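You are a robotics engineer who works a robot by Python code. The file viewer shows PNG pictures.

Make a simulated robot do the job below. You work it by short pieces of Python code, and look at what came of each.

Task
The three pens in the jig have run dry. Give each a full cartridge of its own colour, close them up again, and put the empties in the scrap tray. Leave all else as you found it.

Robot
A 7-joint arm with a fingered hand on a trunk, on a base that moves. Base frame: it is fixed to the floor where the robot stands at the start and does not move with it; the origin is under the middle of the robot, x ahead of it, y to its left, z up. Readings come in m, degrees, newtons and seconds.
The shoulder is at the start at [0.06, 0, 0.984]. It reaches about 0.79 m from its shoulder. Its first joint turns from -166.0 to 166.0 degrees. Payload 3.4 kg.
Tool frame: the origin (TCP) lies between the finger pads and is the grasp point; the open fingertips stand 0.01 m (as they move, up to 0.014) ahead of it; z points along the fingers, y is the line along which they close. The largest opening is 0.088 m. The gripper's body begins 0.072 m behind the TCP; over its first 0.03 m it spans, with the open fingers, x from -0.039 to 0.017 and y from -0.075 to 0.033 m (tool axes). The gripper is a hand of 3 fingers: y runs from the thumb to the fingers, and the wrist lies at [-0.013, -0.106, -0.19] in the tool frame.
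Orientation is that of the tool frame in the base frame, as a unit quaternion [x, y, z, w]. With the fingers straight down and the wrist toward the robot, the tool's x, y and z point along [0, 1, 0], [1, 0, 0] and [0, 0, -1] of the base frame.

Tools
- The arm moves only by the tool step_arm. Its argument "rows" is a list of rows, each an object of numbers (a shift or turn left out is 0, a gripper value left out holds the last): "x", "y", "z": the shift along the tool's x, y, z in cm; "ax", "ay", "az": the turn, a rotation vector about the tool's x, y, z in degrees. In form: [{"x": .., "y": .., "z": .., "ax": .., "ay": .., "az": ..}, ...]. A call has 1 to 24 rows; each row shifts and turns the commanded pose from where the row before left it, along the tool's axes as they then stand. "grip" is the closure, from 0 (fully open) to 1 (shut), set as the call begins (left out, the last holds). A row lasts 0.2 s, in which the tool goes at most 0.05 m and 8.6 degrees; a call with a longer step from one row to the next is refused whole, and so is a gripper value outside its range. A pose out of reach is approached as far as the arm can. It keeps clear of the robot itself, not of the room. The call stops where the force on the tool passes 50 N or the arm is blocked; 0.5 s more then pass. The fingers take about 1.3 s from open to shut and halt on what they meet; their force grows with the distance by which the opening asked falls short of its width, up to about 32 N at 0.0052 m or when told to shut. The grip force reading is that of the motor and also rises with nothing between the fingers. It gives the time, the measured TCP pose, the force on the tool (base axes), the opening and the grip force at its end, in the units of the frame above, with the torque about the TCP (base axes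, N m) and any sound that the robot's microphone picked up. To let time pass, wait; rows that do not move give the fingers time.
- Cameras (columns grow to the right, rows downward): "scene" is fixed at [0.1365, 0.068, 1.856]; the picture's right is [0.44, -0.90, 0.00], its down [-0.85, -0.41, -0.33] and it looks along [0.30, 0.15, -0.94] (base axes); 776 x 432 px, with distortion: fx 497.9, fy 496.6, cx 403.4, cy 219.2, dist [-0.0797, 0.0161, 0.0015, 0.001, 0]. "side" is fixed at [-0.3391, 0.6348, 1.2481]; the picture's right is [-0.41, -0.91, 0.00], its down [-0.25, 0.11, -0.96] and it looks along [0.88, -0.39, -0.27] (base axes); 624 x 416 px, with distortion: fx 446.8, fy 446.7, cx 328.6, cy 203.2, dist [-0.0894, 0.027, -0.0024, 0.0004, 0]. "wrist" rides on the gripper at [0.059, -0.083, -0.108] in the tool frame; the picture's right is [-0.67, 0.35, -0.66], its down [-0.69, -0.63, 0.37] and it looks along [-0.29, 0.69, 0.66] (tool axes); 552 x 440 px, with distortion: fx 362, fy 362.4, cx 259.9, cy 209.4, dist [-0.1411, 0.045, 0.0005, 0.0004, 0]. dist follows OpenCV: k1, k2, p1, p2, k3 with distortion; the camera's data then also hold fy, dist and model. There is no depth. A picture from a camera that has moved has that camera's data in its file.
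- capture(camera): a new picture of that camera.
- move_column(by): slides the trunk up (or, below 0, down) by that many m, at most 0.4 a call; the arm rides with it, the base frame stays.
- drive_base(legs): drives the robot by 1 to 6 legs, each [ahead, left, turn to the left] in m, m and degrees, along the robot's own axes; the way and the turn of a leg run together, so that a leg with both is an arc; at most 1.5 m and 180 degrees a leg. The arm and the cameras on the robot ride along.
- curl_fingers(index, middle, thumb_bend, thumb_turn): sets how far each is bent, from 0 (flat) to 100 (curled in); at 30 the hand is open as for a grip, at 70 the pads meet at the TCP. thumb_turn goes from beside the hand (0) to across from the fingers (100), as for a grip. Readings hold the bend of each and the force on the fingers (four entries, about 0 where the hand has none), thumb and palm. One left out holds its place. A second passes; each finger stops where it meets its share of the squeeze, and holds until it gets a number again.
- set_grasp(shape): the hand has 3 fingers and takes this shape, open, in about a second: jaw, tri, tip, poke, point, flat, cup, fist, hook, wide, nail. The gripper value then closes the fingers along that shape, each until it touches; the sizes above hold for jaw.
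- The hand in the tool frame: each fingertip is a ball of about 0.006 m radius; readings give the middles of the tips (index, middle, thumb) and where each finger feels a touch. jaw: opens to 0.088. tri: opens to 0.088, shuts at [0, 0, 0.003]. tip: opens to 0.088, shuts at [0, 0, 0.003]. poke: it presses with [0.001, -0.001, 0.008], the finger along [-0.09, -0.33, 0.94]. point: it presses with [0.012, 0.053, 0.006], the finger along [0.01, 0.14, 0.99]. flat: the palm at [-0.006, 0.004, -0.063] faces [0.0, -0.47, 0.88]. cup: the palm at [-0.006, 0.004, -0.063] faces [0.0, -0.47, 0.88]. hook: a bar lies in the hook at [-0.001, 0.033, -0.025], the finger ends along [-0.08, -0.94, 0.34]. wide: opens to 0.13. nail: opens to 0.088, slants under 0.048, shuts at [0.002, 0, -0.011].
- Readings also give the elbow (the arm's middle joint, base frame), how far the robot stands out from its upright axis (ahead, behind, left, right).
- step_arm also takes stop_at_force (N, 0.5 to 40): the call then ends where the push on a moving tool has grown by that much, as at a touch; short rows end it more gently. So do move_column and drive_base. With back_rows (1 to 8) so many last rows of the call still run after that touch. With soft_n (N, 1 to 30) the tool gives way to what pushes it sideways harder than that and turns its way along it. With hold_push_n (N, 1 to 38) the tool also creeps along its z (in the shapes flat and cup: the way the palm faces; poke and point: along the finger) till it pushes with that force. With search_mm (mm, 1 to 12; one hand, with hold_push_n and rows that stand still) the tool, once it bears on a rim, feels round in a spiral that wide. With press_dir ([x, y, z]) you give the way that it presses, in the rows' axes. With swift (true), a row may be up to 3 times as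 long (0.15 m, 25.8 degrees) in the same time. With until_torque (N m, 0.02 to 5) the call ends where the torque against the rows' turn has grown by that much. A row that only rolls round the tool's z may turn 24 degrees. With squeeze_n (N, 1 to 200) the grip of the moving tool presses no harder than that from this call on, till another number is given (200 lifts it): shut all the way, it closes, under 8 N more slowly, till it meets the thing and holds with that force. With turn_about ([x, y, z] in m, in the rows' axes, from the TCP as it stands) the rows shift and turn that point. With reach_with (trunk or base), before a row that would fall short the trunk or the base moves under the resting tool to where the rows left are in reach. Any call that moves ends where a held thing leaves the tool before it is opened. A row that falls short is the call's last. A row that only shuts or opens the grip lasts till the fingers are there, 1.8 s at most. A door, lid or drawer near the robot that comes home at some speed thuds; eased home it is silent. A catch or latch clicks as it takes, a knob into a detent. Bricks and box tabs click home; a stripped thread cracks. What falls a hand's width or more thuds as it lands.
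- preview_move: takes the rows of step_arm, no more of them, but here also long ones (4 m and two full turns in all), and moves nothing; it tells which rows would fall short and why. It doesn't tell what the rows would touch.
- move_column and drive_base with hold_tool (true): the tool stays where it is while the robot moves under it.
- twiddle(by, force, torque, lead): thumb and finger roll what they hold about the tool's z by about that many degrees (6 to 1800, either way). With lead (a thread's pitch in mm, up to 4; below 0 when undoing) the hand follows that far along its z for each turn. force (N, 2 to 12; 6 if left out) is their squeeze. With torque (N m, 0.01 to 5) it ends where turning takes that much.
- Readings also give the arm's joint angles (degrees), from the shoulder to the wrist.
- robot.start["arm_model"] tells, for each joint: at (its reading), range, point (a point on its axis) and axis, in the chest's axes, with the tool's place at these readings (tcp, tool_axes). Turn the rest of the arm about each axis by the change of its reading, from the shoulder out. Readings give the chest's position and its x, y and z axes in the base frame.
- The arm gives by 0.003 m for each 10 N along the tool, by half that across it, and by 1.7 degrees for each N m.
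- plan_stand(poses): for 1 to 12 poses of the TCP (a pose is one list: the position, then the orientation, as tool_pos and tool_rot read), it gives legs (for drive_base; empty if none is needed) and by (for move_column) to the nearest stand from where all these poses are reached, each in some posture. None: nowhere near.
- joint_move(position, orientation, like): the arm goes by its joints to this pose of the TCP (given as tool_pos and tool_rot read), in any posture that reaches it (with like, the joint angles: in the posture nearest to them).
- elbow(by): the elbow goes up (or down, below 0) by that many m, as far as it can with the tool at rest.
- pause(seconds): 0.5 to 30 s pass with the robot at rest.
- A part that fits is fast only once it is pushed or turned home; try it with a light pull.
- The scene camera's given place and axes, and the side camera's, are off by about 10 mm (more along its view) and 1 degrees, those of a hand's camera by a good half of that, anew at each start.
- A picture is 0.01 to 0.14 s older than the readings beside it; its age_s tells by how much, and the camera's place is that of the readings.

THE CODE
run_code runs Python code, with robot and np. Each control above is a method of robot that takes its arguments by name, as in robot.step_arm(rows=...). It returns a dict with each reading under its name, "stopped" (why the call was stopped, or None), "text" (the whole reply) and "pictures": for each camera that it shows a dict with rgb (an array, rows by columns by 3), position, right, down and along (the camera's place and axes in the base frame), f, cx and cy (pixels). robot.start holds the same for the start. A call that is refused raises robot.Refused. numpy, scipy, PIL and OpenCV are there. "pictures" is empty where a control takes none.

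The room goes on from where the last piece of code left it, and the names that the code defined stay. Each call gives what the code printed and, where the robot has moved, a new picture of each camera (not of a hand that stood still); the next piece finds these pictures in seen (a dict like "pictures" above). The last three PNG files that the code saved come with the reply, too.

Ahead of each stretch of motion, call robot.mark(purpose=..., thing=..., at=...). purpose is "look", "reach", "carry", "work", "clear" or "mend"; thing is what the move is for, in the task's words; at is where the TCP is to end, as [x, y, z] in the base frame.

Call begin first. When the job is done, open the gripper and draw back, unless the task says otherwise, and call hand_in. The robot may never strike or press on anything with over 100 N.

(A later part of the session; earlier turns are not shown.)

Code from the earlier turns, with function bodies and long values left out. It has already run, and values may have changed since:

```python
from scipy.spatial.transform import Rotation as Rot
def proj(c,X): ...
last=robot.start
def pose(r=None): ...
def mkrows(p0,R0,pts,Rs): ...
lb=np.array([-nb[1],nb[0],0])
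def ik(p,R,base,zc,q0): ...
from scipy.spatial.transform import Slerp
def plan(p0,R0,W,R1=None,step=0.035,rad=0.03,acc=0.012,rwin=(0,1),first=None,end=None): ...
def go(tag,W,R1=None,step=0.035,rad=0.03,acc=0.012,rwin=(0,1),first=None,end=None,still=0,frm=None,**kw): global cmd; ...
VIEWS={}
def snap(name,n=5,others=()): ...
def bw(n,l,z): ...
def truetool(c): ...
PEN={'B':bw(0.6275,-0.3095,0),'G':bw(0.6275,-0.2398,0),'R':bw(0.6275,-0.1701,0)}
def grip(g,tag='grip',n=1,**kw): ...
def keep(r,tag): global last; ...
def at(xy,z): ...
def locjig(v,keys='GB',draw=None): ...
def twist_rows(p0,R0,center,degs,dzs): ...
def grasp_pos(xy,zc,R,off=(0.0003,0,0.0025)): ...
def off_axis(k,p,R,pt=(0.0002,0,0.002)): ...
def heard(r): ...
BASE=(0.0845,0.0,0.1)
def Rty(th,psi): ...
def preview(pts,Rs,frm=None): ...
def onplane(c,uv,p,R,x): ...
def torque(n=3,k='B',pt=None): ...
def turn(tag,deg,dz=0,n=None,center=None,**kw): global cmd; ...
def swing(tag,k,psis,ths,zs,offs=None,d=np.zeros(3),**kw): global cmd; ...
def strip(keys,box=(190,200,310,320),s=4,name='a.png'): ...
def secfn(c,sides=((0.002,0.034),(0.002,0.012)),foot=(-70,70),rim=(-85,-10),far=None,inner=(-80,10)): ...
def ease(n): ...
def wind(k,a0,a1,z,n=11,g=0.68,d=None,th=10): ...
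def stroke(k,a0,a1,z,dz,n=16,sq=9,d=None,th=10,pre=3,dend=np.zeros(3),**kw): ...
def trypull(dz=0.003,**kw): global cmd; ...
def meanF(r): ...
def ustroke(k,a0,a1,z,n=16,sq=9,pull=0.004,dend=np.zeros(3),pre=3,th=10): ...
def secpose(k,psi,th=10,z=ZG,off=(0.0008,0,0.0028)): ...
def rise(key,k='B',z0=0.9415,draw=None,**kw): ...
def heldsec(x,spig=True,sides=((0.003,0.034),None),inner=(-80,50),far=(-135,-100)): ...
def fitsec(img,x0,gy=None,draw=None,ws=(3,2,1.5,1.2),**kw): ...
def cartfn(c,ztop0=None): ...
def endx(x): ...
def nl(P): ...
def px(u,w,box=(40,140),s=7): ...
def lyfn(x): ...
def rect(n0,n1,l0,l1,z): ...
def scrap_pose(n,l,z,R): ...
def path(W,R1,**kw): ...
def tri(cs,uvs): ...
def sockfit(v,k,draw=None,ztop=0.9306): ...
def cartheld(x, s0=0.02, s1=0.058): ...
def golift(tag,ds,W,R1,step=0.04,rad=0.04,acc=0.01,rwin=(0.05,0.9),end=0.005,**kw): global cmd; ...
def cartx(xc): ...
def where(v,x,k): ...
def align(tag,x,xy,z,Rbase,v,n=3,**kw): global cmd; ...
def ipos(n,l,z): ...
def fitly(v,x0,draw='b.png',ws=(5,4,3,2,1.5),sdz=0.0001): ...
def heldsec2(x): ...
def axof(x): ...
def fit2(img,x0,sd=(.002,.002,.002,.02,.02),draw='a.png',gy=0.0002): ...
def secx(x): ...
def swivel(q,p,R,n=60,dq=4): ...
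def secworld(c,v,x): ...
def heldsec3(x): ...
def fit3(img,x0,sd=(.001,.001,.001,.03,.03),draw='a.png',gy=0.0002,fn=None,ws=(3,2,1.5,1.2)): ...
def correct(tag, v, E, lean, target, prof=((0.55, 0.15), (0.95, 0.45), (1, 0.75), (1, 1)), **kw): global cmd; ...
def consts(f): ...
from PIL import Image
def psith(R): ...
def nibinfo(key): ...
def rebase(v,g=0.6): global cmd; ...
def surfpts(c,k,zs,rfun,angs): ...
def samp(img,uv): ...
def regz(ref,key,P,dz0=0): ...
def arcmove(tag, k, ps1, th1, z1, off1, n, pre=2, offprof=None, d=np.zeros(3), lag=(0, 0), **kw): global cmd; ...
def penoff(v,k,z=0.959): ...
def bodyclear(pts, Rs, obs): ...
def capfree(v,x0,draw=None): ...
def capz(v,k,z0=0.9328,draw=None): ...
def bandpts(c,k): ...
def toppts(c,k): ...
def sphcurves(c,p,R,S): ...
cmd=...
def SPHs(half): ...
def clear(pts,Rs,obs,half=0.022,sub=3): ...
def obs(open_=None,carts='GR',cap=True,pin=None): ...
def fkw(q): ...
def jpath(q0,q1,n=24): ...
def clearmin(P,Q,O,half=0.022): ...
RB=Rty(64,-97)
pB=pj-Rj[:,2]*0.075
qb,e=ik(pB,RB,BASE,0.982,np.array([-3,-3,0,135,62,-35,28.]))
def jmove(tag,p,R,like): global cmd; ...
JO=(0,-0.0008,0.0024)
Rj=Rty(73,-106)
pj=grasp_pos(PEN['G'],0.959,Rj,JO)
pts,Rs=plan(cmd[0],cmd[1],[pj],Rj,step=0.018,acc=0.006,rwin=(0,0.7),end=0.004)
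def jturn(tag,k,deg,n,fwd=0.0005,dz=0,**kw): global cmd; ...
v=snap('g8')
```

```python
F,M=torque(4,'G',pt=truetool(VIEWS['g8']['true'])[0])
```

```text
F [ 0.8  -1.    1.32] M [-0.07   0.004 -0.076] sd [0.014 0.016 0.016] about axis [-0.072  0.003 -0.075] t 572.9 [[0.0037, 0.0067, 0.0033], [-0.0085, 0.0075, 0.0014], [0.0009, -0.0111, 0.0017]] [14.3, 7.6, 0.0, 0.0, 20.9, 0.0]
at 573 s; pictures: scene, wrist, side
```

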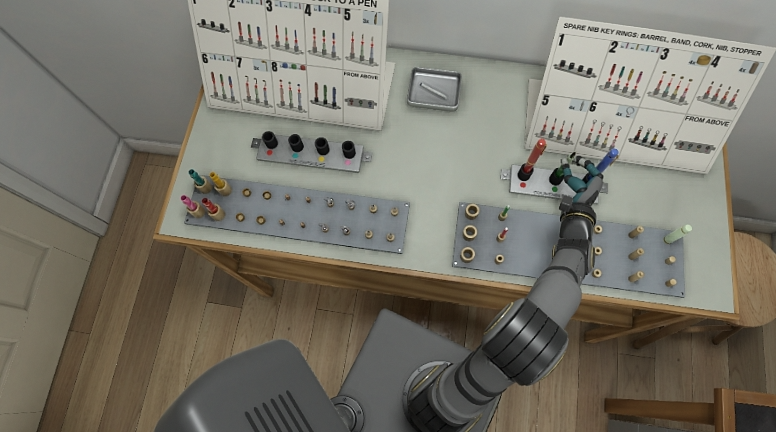

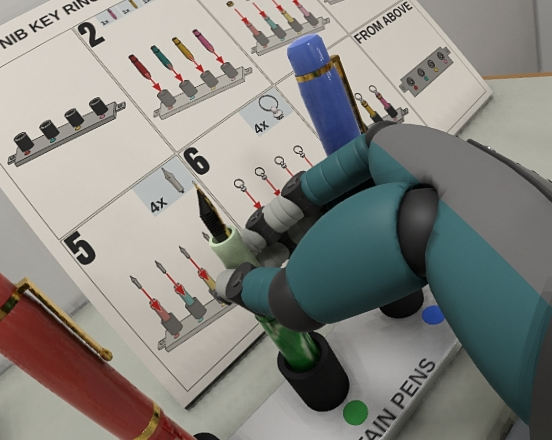

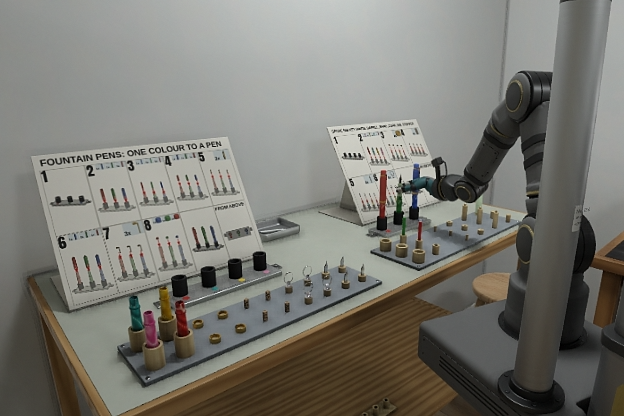

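```python
def unwrap(key,k,z0,z1,r,a0=-200,a1=200,s=3):
    v=VIEWS[key];c=v['true'];b=at(PEN[k],0);d=c['t'][:2]-b[:2];ac=np.degrees(np.arctan2(d[1],d[0]))%360
    A=np.arange(90,330,1.0);Z=np.linspace(z1,z0,int((z1-z0)*1000*4))
    P=np.array([[b[0]+r*np.cos(np.radians(a)),b[1]+r*np.sin(np.radians(a)),z] for z in Z for a in A])
    I=samp(v['img'],proj(c,P)).reshape(len(Z),len(A),3)
    I[:,np.abs(A-ac)>78]=0
    return np.clip(I*1.5,0,255).astype(np.uint8),ac
rows_=[]
for key in ['g2','g5','g7','g8']:
    I,ac=unwrap(key,'G',0.902,0.938,0.0074);print(key,ac);rows_.append(I)
Image.fromarray(np.vstack(rows_)).resize((240*3,144*4*2),Image.BICUBIC).save('a.png')
strip(['g5','g6','g7','g8'],box=(100,160,260,280),s=3,name='b.png')
```

```text
g2 164.93873814210227
g5 158.5396787686879
g7 139.31075411005904
g8 184.68481732123837
at 573 s; pictures: a.png, b.png
```

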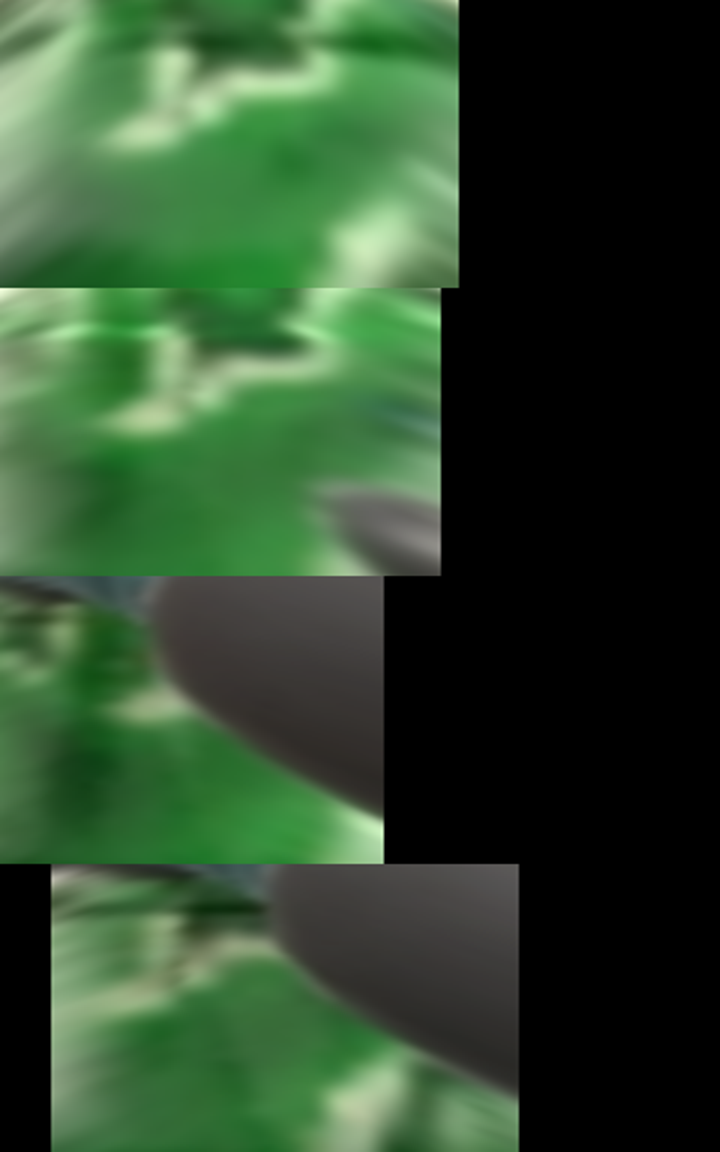

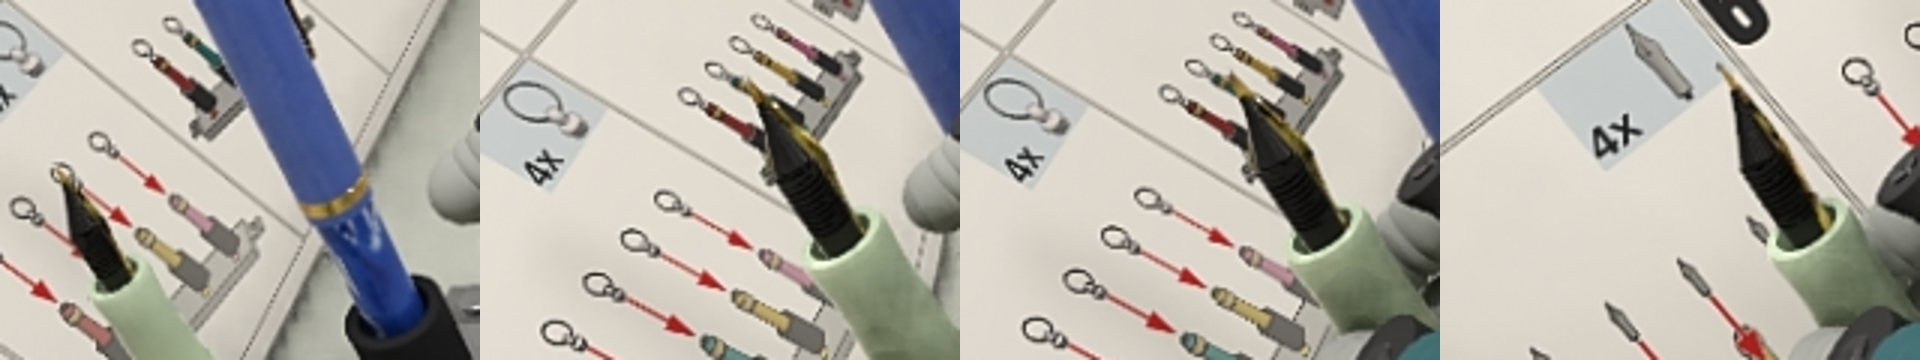

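```python
robot.mark(purpose='work',thing='green pen section',at=list(grasp_pos(PEN['G'],0.959,Rty(73,-108),JO)))
r=arcmove('back','G',-108,73,0.959,(0,-0.0014,0.0026),7,pre=2,grip=0.68)
v=snap('g9');v['k']='G';locjig(v,'G');penoff(v,'G')
```

```text
back | t 576.8 pos [0.6694, -0.0298, 0.9584] F [0.5, 0.4, 0.6] M [-0.02, 0.03, 0.01] gap 0.028 gf 0.1 stop None []
   q [-7.9, 19.7, 4.7, 120.0, 66.4, -55.5, 40.9] [0.0, 0.0, 0.0, 0.0, 0.0, 0.1]
loc [0.9  1.36 0.55 0.07 0.06] (48, 48, 0.07) true [ 0.6681 -0.0317  0.9593] true-cmd [-0.42  1.55 -0.45] [-0.18  0.34  0.05]
pen in tool [0.   0.15 3.04] z 0.9593
at 577 s; pictures: scene, wrist, side
```

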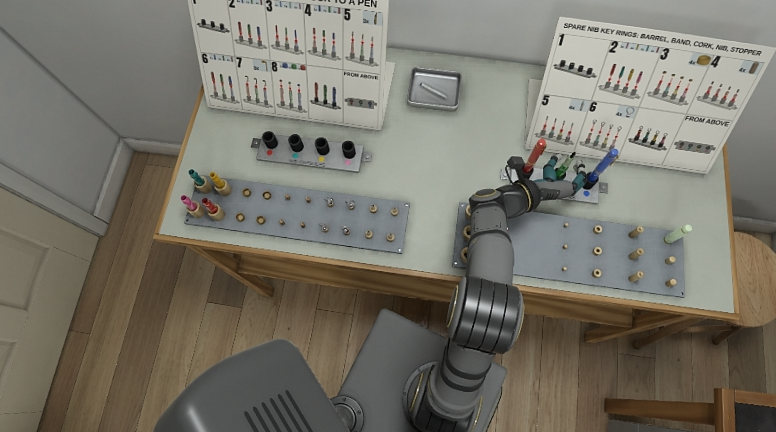

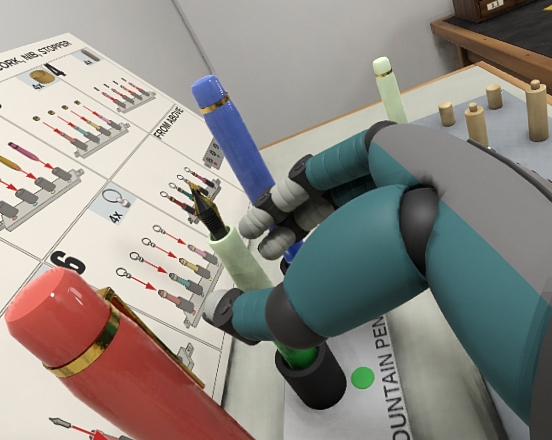

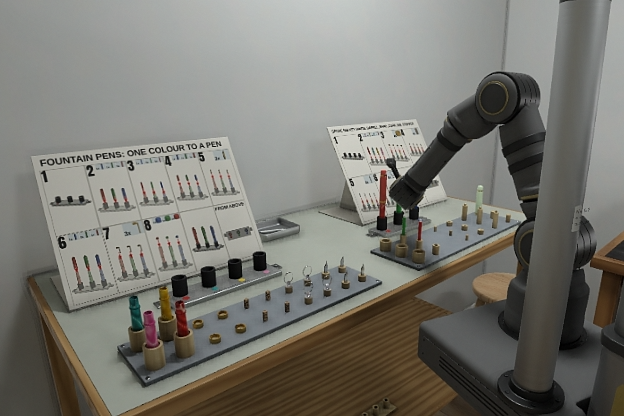

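```python
rebase(v,0.5)
p0,R0=cmd;p1=p0+R0@np.array([0,0.0004,0.0006])
r=keep(robot.step_arm(rows=mkrows(p0,R0,[p1],[R0])+[dict(x=0)]*4,grip=1,squeeze_n=22),'grip');cmd=[p1,R0];print(r['finger forces'],r['touch'])
v=snap('g10');v['k']='G';locjig(v,'G');penoff(v,'G');rebase(v,0.5)
r=jturn('loosen','G',50,12,fwd=0.0002,dz=0.0002)
v=snap('g11');v['k']='G';locjig(v,'G');penoff(v,'G')
F,M=torque(2,'G',pt=truetool(v['true'])[0])
strip(['g7','g10','g11'],box=(170,170,350,400),s=3)
```

```text
grip | t 578.8 pos [0.6702, -0.0324, 0.9584] F [1.3, 0.3, 0.6] M [-0.02, 0.03, 0.03] gap 0.0057 gf 21.9 stop None ['mean force: [0.96, -0.62, 0.85]']
[12.4, 8.8, 0.0, 0.1, 20.7, 0.0] [[0.0054, 0.0037, 0.0018], [-0.0098, 0.0047, 0.0041], [-0.0001, -0.0069, 0.0022]]
loc [0.87 2.08 0.42 0.09 0.03] (48, 48, 0.06) true [ 0.6698 -0.0331  0.9594] true-cmd [ 0.89 -0.21 -0.  ] [-0.07  0.26  0.02]
pen in tool [ 0.   -1.24  1.3 ] z 0.9594
loosen | t 581.5 pos [0.6716, -0.0312, 0.9575] F [3.6, 0.7, 3.2] M [-0.04, -0.05, -0.01] gap 0.0052 gf 22.0 stop None []
   [[0.0035, 0.0072, 0.0031], [-0.009, 0.0076, 0.0025], [0.0016, -0.0118, 0.0022]] [[0.003, 0.0038, 0.0027], [-0.0089, 0.005, 0.004], [-0.0001, -0.0085, 0.0023]] [13.1, 11.0, 0.0, 0.0, 20.5, 0.1] [21.5, 19.4, 3.7, 120.7, -44.1, -43.1, 105.2] [-58.1  72.6]
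loc [-1.38  1.   -0.16  0.06  0.  ] (48, 48, 0.05) true [ 0.6716 -0.0337  0.9588] true-cmd [ 0.66 -0.03 -0.71] [-0.36 -0.18 -0.05]
pen in tool [ 0.   -1.66  1.14] z 0.9588
F [3.77 0.37 3.67] M [-0.037 -0.033 -0.02 ] sd [0.012 0.012 0.008] about axis [-0.044 -0.035 -0.013] t 582.5 [[0.0035, 0.0072, 0.0031], [-0.009, 0.0076, 0.0025], [0.0016, -0.0118, 0.0022]] [13.2, 10.9, 0.1, 0.0, 20.5, 0.0]
at 583 s; pictures: scene, wrist, side, a.png
```

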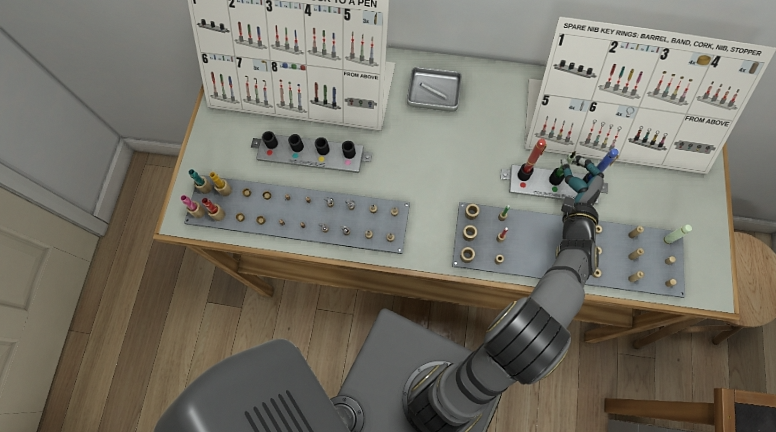

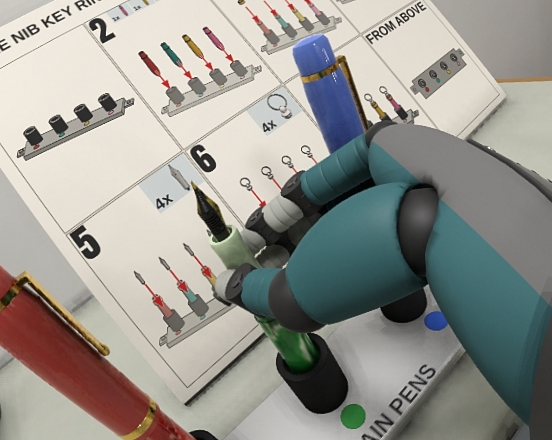

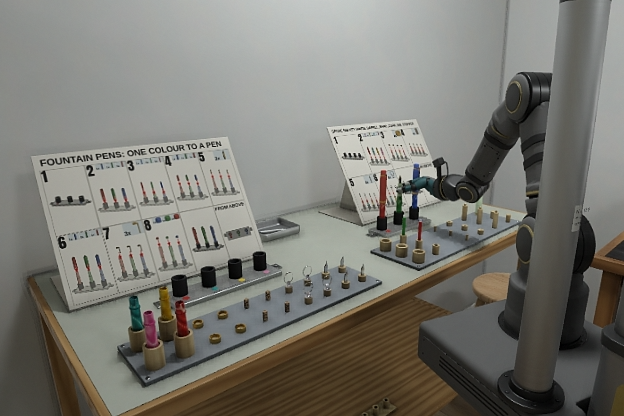

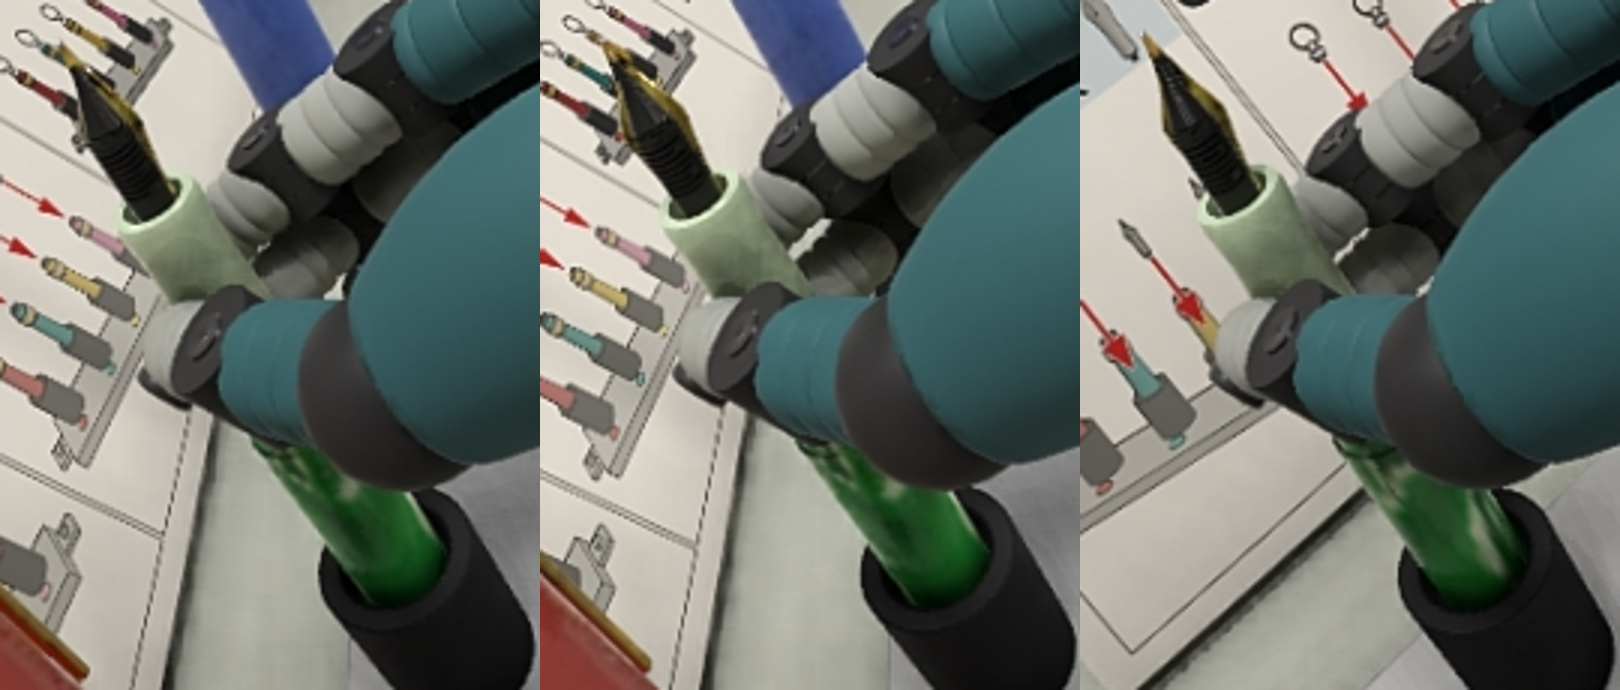

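```python
qn=np.array(last['joint angles']);O=obs('G');res=[]
Bs=[]
for back,up,thB,psB in [(0.05,0.0,70,-65),(0.05,0.02,65,-70),(0.07,0.02,62,-70),(0.06,0.04,60,-75),(0.04,0.03,66,-65)]:
    RB_=Rty(thB,psB);pp=cmd[0]-cmd[1][:,2]*back+[0,0,up];q=qn.copy();sl=Slerp([0,1],Rot.from_matrix([cmd[1],RB_]))
    for f in (0.5,1): q,e=ik(cmd[0]+(pp-cmd[0])*f,sl(f).as_matrix(),BASE,0.982,q)
    Bs.append((back,up,thB,psB,pp,q))
goal=secpose('G',-130,10,0.968)[0]
for nA,zA in [(0.6275,1.04),(0.60,1.04),(0.58,1.02),(0.56,1.0),(0.6275,1.06)]:
    for psA,thA in [(-130,10),(-110,10),(-90,15),(-75,20)]:
        pA=bw(nA,-0.2398,zA);RA=Rty(thA,psA)
        for seed in ([-30,35,-55,80,25,55,55],[-15,20,-30,90,0,45,60]):
            qa_,e=ik(pA,RA,BASE,0.982,np.array(seed,float))
            if e>0.5: continue
            for B in Bs:
                P,Q,J=jpath(B[5],qa_,10);L=np.linalg.norm(np.diff(P,axis=0),axis=1).sum()+np.linalg.norm(pA-goal)+np.linalg.norm(B[4]-cmd[0])
                res.append((round(L,3),round(clearmin(P,Q,O)*1000),nA,zA,psA,thA,B[:4],B[5].round(0).tolist(),qa_.round(0).tolist()))
res.sort(key=lambda r_:r_[0])
for thr in (20,30):
    for r_ in [r_ for r_ in res if r_[1]>=thr][:8]: print(r_)
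    print()
```

```text
(np.float64(0.205), 23, 0.56, 1.0, -75, 20, (0.06, 0.04, 60, -75), [21.0, -3.0, 5.0, 126.0, -38.0, -12.0, 106.0], [-22.0, 0.0, -23.0, 109.0, -33.0, 39.0, 83.0])
(np.float64(0.206), 23, 0.56, 1.0, -75, 20, (0.06, 0.04, 60, -75), [21.0, -3.0, 5.0, 126.0, -38.0, -12.0, 106.0], [-42.0, 0.0, -43.0, 109.0, -33.0, 39.0, 83.0])
(np.float64(0.213), 20, 0.56, 1.0, -75, 20, (0.07, 0.02, 62, -70), [23.0, 0.0, 2.0, 128.0, -51.0, -23.0, 114.0], [-42.0, 0.0, -43.0, 109.0, -33.0, 39.0, 83.0])
(np.float64(0.213), 20, 0.56, 1.0, -75, 20, (0.07, 0.02, 62, -70), [23.0, 0.0, 2.0, 128.0, -51.0, -23.0, 114.0], [-22.0, 0.0, -23.0, 109.0, -33.0, 39.0, 83.0])
(np.float64(0.304), 22, 0.56, 1.0, -110, 10, (0.07, 0.02, 62, -70), [23.0, 0.0, 2.0, 128.0, -51.0, -23.0, 114.0], [-38.0, 22.0, -40.0, 85.0, -25.0, 73.0, 103.0])
(np.float64(0.378), 27, 0.56, 1.0, -130, 10, (0.07, 0.02, 62, -70), [23.0, 0.0, 2.0, 128.0, -51.0, -23.0, 114.0], [-37.0, 34.0, -45.0, 71.0, -15.0, 87.0, 112.0])
(np.float64(0.399), 23, 0.58, 1.02, -90, 15, (0.06, 0.04, 60, -75), [21.0, -3.0, 5.0, 126.0, -38.0, -12.0, 106.0], [-67.0, 35.0, -86.0, 92.0, 11.0, 54.0, 65.0])
(np.float64(0.415), 24, 0.58, 1.02, -90, 15, (0.07, 0.02, 62, -70), [23.0, 0.0, 2.0, 128.0, -51.0, -23.0, 114.0], [-67.0, 35.0, -86.0, 92.0, 11.0, 54.0, 65.0])
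at 583 s; pictures: none, as the robot has not moved
```

```python
for back,up,thB,psB in [(0.07,0.035,62,-72),(0.08,0.03,64,-70)]:
    RB_=Rty(thB,psB);pp=cmd[0]-cmd[1][:,2]*back+[0,0,up];q=qn.copy();sl=Slerp([0,1],Rot.from_matrix([cmd[1],RB_]))
    for f in (0.33,0.66,1): q,e=ik(cmd[0]+(pp-cmd[0])*f,sl(f).as_matrix(),BASE,0.982,q)
    for nA,zA,psA,thA in [(0.545,0.995,-78,20),(0.535,0.99,-75,25)]:
        pA=bw(nA,-0.2398,zA);RA=Rty(thA,psA);qa_,e=ik(pA,RA,BASE,0.982,np.array([-10,0,-15,110,-35,39,85.]))
        P,Q,J=jpath(q,qa_);print(q.round(0),qa_.round(0),clear(P,Q,O,sub=1))
        print('   ',[(np.round(nl(P[i]),3).tolist(),P[i][2].round(3)) for i in range(0,25,6)])
ps=np.linspace(-135,40,22);P=[secpose('G',a,10,0.968) for a in ps]
print(clear([x[0] for x in P],[x[1] for x in P],O,half=0.021))
q=np.array([-30,40,-50,70,-5,85,105.])
for a,x in list(zip(ps,P))[::3]:
    q,e=ik(x[0],x[1],BASE,0.982,q);print(round(a),q.round(0),round(e,2))
```

```text
[ 22.  -2.   2. 127. -51. -19. 115.] [-12.  -2. -13. 112. -37.  40.  88.] {'penB': (26, 6.0, 0), 'penG': (46, 8.0, 2), 'penR': (79, 21.0, 2), 'cartG': (99, 24.0, 2), 'cartR': (116, 24.0, 2), 'cap': (169, 1.0, 4), 'tall0': (136, 11.0, 1), 'tall1': (149, 0.0, 4), 'tall2': (161, 0.0, 7)}
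    [([0.57, -0.277], np.float64(1.015)), ([0.574, -0.28], np.float64(1.007)), ([0.571, -0.275], np.float64(1.001)), ([0.562, -0.262], np.float64(0.997)), ([0.545, -0.24], np.float64(0.995))]
[ 22.  -2.   2. 127. -51. -19. 115.] [-11.  -7. -14. 119. -36.  31.  87.] {'penB': (30, 2.0, 0), 'penG': (50, 4.0, 2), 'penR': (86, 16.0, 2), 'cartG': (95, 24.0, 2), 'cartR': (108, 24.0, 2), 'cap': (169, 0.0, 4), 'tall0': (137, 12.0, 1), 'tall1': (149, 0.0, 4), 'tall2': (161, 0.0, 7)}
    [([0.57, -0.277], np.float64(1.015)), ([0.57, -0.277], np.float64(1.008)), ([0.564, -0.271], np.float64(1.002)), ([0.552, -0.259], np.float64(0.996)), ([0.535, -0.24], np.float64(0.99))]
[ 24.  -1.   1. 128. -55. -25. 118.] [-12.  -2. -13. 112. -37.  40.  88.] {'penB': (28, 8.0, 0), 'penG': (51, 12.0, 2), 'penR': (80, 23.0, 2), 'cartG': (99, 24.0, 2), 'cartR': (116, 24.0, 2), 'cap': (160, 2.0, 4), 'tall0': (130, 10.0, 1), 'tall1': (140, 0.0, 7), 'tall2': (150, 0.0, 7)}
    [([0.562, -0.282], np.float64(1.013)), ([0.57, -0.288], np.float64(1.007)), ([0.57, -0.284], np.float64(1.001)), ([0.562, -0.268], np.float64(0.997)), ([0.545, -0.24], np.float64(0.995))]
[ 24.  -1.   1. 128. -55. -25. 118.] [-11.  -7. -14. 119. -36.  31.  87.] {'penB': (33, 5.0, 0), 'penG': (56, 8.0, 2), 'penR': (89, 20.0, 2), 'cartG': (95, 24.0, 2), 'cartR': (108, 24.0, 2), 'cap': (161, 0.0, 4), 'tall0': (132, 10.0, 1), 'tall1': (140, 0.0, 7), 'tall2': (150, 0.0, 7)}
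    [([0.562, -0.282], np.float64(1.013)), ([0.566, -0.284], np.float64(1.008)), ([0.562, -0.279], np.float64(1.002)), ([0.552, -0.264], np.float64(0.996)), ([0.535, -0.24], np.float64(0.99))]
{'penB': (16, 21.0, 8), 'penG': (7, 11.7, 2), 'penR': (10, 3.3, 6), 'cartG': (125, 10.3, 2), 'cartR': (155, 8.0, 8), 'cap': (200, 21.0, 9), 'tall0': (171, 4.7, 1), 'tall1': (198, 18.0, 8), 'tall2': (223, 17.0, 8)}
-135 [-23.  58. -46.  35.  -0. 102. 113.] 0.01
-110 [-35.  41. -45.  65. -10.  75.  97.] 0.0
-85 [-36.  29. -42.  82. -15.  54.  79.] 0.0
-60 [-28.  20. -33.  91. -10.  38.  50.] 0.0
-35 [ -9.  17. -18.  92.  13.  34.   5.] 0.0
-10 [  7.  22.  -7.  84.  33.  45. -35.] 0.0
15 [ 16.  33.  -0.  69.  37.  64. -58.] 0.0
40 [ 18.  49.   4.  42.  35.  87. -71.] 0.0
at 583 s; pictures: none, as the robot has not moved
```

```python
RB_=Rty(64,-74);pB_=cmd[0]-cmd[1][:,2]*0.075+[0,0,0.022]+lb*0.015
p0,R0=cmd
pts,Rs=plan(p0,R0,[p0-R0[:,2]*0.03,pB_],RB_,step=0.02,acc=0.008,rwin=(0.2,1),first=0.005,end=0.008)
print(clear([p0]+list(pts),[R0]+list(Rs),O))
robot.mark(purpose='reach',thing='green pen section',at=list(secpose('G',-130,10,0.968)[0]))
r=keep(robot.step_arm(rows=[dict(x=0)]*2+mkrows(p0,R0,pts,Rs),grip=0.62),'back');cmd=[pts[-1],Rs[-1]];print(r['joint angles'])
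pA=bw(0.54,-0.2398,0.988);RA=Rty(22,-78)
qa_,e=ik(pA,RA,BASE,0.982,np.array([-5,-3,-8,115,-36,35,87.]))
P,Q,J=jpath(r['joint angles'],qa_);print(qa_.round(0),clear(P,Q,O,sub=1))
print('   ',[(np.round(nl(P[i]),3).tolist(),P[i][2].round(3)) for i in range(0,25,6)])
```

```text
{'penB': (12, 1.3, 3), 'penG': (7, 0.0, 2), 'penR': (34, 0.0, 2), 'cartG': (97, 0.0, 8), 'cartR': (95, 0.0, 9), 'cap': (164, 2.0, 7), 'tall0': (111, 2.0, 7), 'tall1': (124, 2.3, 7), 'tall2': (130, 1.0, 10)}
back | t 586.9 pos [0.6199, -0.0727, 1.0016] F [-0.7, 0.6, -0.2] M [0.01, 0.02, 0.01] gap 0.0334 gf 0.0 stop None []
[20.5, -2.5, 3.0, 132.5, -30.6, -22.1, 98.6]
[ -5.  -4.  -7. 116. -38.  36.  90.] {'penB': (39, 3.0, 0), 'penG': (43, 9.0, 0), 'penR': (69, 10.0, 2), 'cartG': (94, 24.0, 2), 'cartR': (110, 24.0, 2), 'cap': (174, 0.0, 4), 'tall0': (136, 0.0, 4), 'tall1': (143, 0.0, 4), 'tall2': (155, 0.0, 7)}
    [([0.567, -0.263], np.float64(0.999)), ([0.571, -0.256], np.float64(0.986)), ([0.567, -0.25], np.float64(0.98)), ([0.556, -0.245], np.float64(0.98)), ([0.54, -0.24], np.float64(0.988))]
at 587 s; pictures: scene, wrist, side
```

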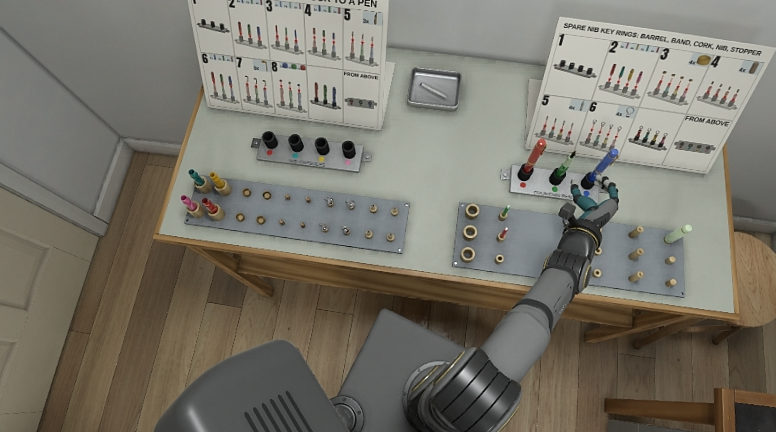

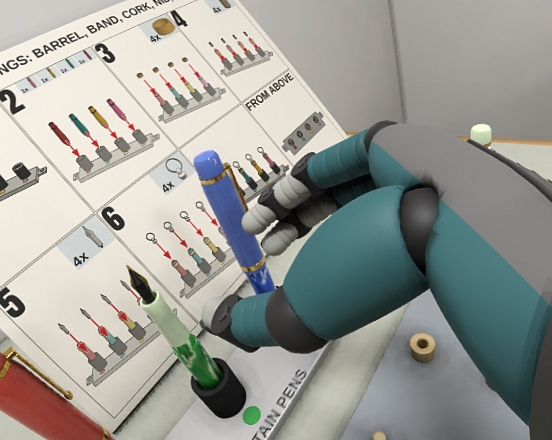

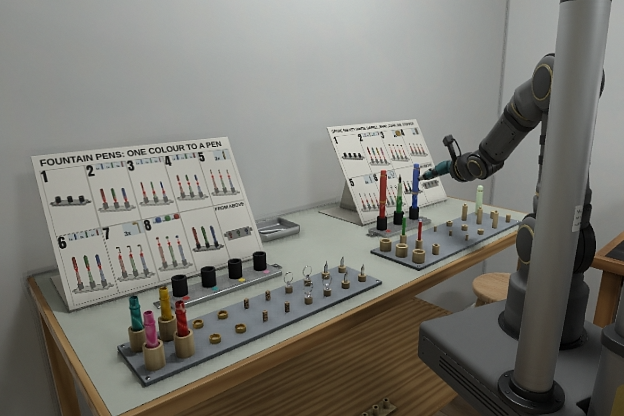

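```python
r=jmove('wristDown',pA,RA,qa_)
keep(robot.set_grasp(shape='tip'),'tip')
v=snap('g12');v['k']='G';locjig(v,'RG');rebase(v,0.7)
pts,Rs=arcmove('x','G',-130,10,0.968,(0.0008,0,0.0028),11,pre=0,offprof=lambda f:1-(1-f)**1.5,dry=True)
print(clear([cmd[0]]+pts,[cmd[1]]+Rs,O,half=0.021));print(clear([cmd[0]]+pts[:3],[cmd[1]]+Rs[:3],O,half=0.05));preview(pts,Rs)
print([np.round(nl(p),3).tolist()+[round(p[2],3)] for p in pts])
```

```text
wristDown | t 588.6 pos [0.5878, -0.0585, 0.9884] F [-0.2, -0.3, 1.0] M [0.01, 0.0, -0.01] gap 0.0334 gf 0.1 stop None []
   q [-3.4, -3.6, -5.1, 116.1, -37.8, 35.7, 90.6] err [-0.1  0.6  0.4] [-0.06 -0.1   0.  ]
tip | t 589.5 pos [0.5888, -0.0595, 0.987] F [0.1, 0.5, -0.8] M [0.0, 0.03, 0.0] gap 0.0813 gf 0.0 stop None []
loc [-0.58  1.18 -0.09  0.01  0.01] (86, 96, 0.09) true [ 0.5878 -0.0603  0.9882] true-cmd [-0.07 -1.13  0.16] [-0.05 -0.23  0.01]
{'penB': (36, 11.0, 0), 'penG': (6, 8.3, 0), 'penR': (4, 7.7, 6), 'cartG': (93, 1.7, 2), 'cartR': (111, 0.0, 2), 'cap': (206, 0.0, 3), 'tall0': (151, 0.0, 1), 'tall1': (162, 0.0, 1), 'tall2': (184, 0.0, 1)}
{'penB': (44, 3.0, 0), 'penG': (49, 3.0, 0), 'penR': (37, 3.0, 2), 'cartG': (71, 1.3, 2), 'cartR': (89, 0.0, 2), 'cap': (182, 0.0, 1), 'tall0': (128, 0.0, 1), 'tall1': (142, 0.0, 1), 'tall2': (167, 0.0, 1)}
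every row is in reach
fingertips at the last pose, as now bent (base frame): [[0.652, -0.075, 0.968], [0.658, -0.023, 1.007], [0.689, 0.017, 0.969]]
[[0.547, -0.236, np.float64(0.988)], [0.559, -0.231, np.float64(0.988)], [0.572, -0.227, np.float64(0.987)], [0.583, -0.226, np.float64(0.985)], [0.594, -0.226, np.float64(0.984)], [0.603, -0.227, np.float64(0.981)], [0.611, -0.229, np.float64(0.979)], [0.618, -0.232, np.float64(0.977)], [0.623, -0.236, np.float64(0.974)], [0.626, -0.238, np.float64(0.972)], [0.626, -0.239, np.float64(0.971)]]
at 590 s; pictures: scene, wrist, side
```

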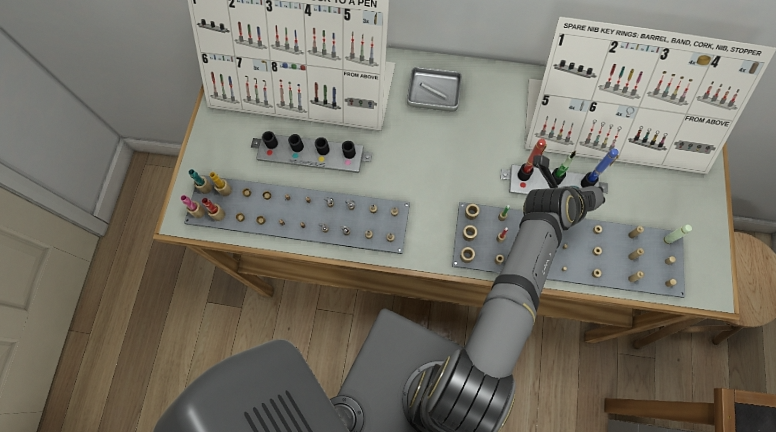

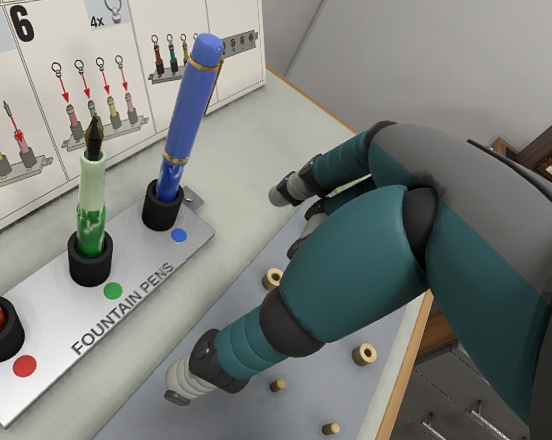

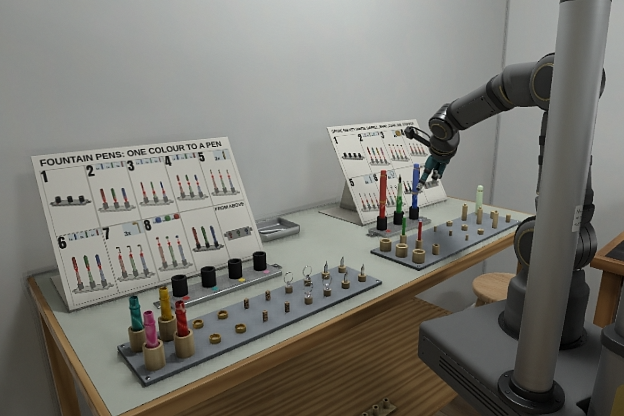

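```python
def goin(tag,k,ps1,z=0.968,n=12,psmid=-92,dry=False,**kw):
    global cmd
    p0,R0=cmd;ps0,th0=psith(R0);u=ease(n)
    f=np.clip(u/0.62,0,1);f=1-(1-f)**1.4
    g=np.interp(u,[0,0.5,1],[ps0,psmid,ps1]);th=th0+(10-th0)*np.clip(u/0.7,0,1)
    a0=p0+R0@np.array([0.0008,0,0.0028]);a1=at(PEN[k],z)
    Rs=[Rty(t_,g_) for t_,g_ in zip(th,g)];pts=[a0+(a1-a0)*f_-R@np.array([0.0008,0,0.0028]) for f_,R in zip(f,Rs)]
    if dry: return pts,Rs
    r=keep(robot.step_arm(rows=mkrows(p0,R0,pts,Rs),**kw),tag);cmd=[pts[-1],Rs[-1]]
    if r['stopped']: cmd=list(pose(r))
    print('   q',r['joint angles'],r['finger forces']);return r
pts,Rs=goin('x','G',-130,dry=True);print(clear([cmd[0]]+pts,[cmd[1]]+Rs,O,half=0.021));preview(pts,Rs)
print(max(np.degrees(Rot.from_matrix(Rs[i+1]@Rs[i].T).magnitude()) for i in range(len(Rs)-1)))
r=goin('in','G',-130,grip=0.66)
v=snap('g13');v['k']='G';p,R=locjig(v,'GB',draw='a.png');print((R.T@(at(PEN['G'],0.968)-p)*1000).round(2))
```

```text
{'penB': (27, 7.0, 4), 'penG': (7, 7.3, 2), 'penR': (10, 8.3, 6), 'cartG': (96, 0.0, 2), 'cartR': (111, 0.0, 2), 'cap': (206, 0.0, 3), 'tall0': (151, 0.0, 1), 'tall1': (162, 0.0, 1), 'tall2': (184, 0.0, 1)}
every row is in reach
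fingertips at the last pose, as now bent (base frame): [[0.652, -0.075, 0.968], [0.658, -0.022, 1.008], [0.689, 0.017, 0.969]]
7.022156057462126
in | t 592.8 pos [0.6719, -0.0297, 0.9701] F [0.0, -0.1, 0.6] M [-0.05, -0.02, 0.04] gap 0.03 gf 0.0 stop None []
   q [-11.9, 49.0, -7.0, 42.6, -31.4, 99.0, 120.1] [0.0, 0.0, 0.1, 0.0, 0.1, 0.1]
loc [ 1.36  0.91 -0.31  0.04  0.02] (88, 96, 0.09) true [ 0.6696 -0.032   0.9707] true-cmd [-0.21 -0.67  0.08] [ 0.06  0.17 -0.22]
[ 0.74 -0.71  2.87]
at 593 s; pictures: scene, wrist, side, a.png
```

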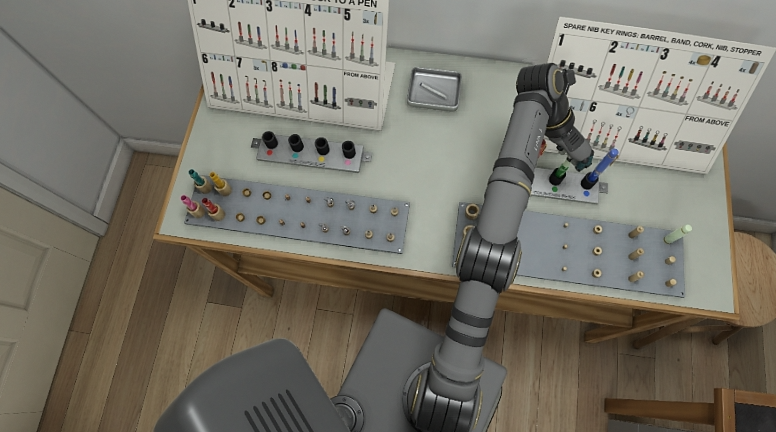

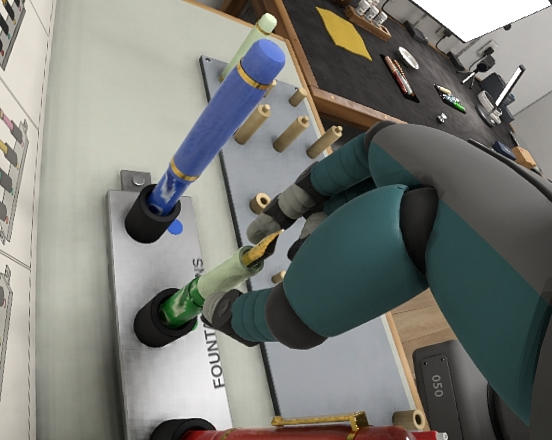

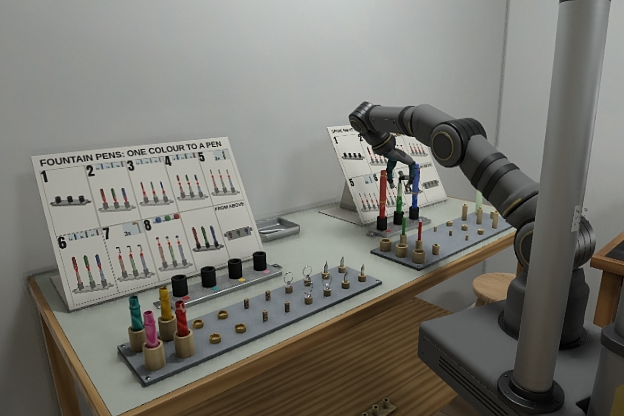

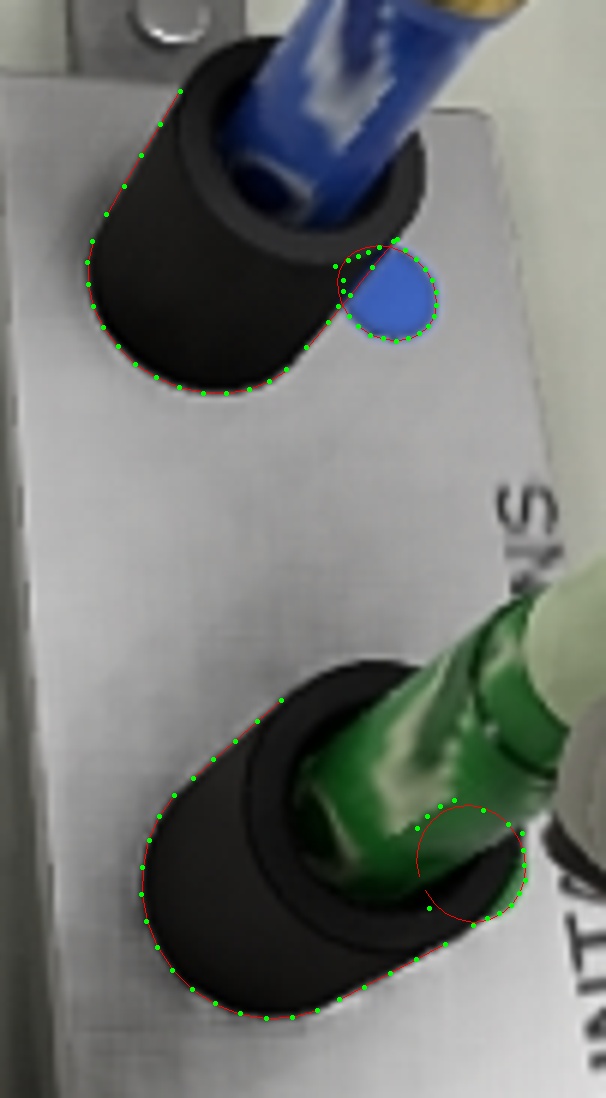

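```python
D0=np.zeros(3)
rebase(v,0.6)
try: rise('g13','G',0.9413)
except Exception as e: print(e)
robot.mark(purpose='work',thing='green pen section',at=list(secpose('G',30,10,0.968)[0]))
r=stroke('G',-130,30,0.9675,0.0006,n=20,sq=9,pre=4)
v=snap('g14');v['k']='G';p,R=locjig(v,'RG');print((R.T@(at(PEN['G'],0.968)-p)*1000).round(2))
strip(['g13','g14'],box=(150,210,310,350),s=5)
```

```text
g13 [-0.05  0.37 -0.22] 0.02 [0.13 0.15 0.29] (53, 54, 0.14)
stroke | t 598.1 pos [0.6724, -0.0328, 0.9696] F [-0.7, -0.6, -0.4] M [0.0, 0.0, -0.02] gap 0.007 gf 8.7 stop None []
   err [ 0.4 -0.1 -1.1] [0.3 0.1 0.3] q [35.2, 46.5, 38.3, 54.8, 9.8, 72.3, -56.7] tips [[0.0011, 0.0102, 0.003], [-0.0001, -0.0086, 0.0027]] ff [8.0, 0.0, 0.1, 0.1, 9.2, 0.0]
loc [ 0.31  1.02 -0.35  0.02 -0.01] (96, 96, 0.06) true [ 0.6715 -0.0333  0.9695] true-cmd [-0.47 -0.67 -1.26] [ 0.27 -0.05  0.19]
[1.09 0.81 1.68]
at 598 s; pictures: scene, wrist, side, a.png
```

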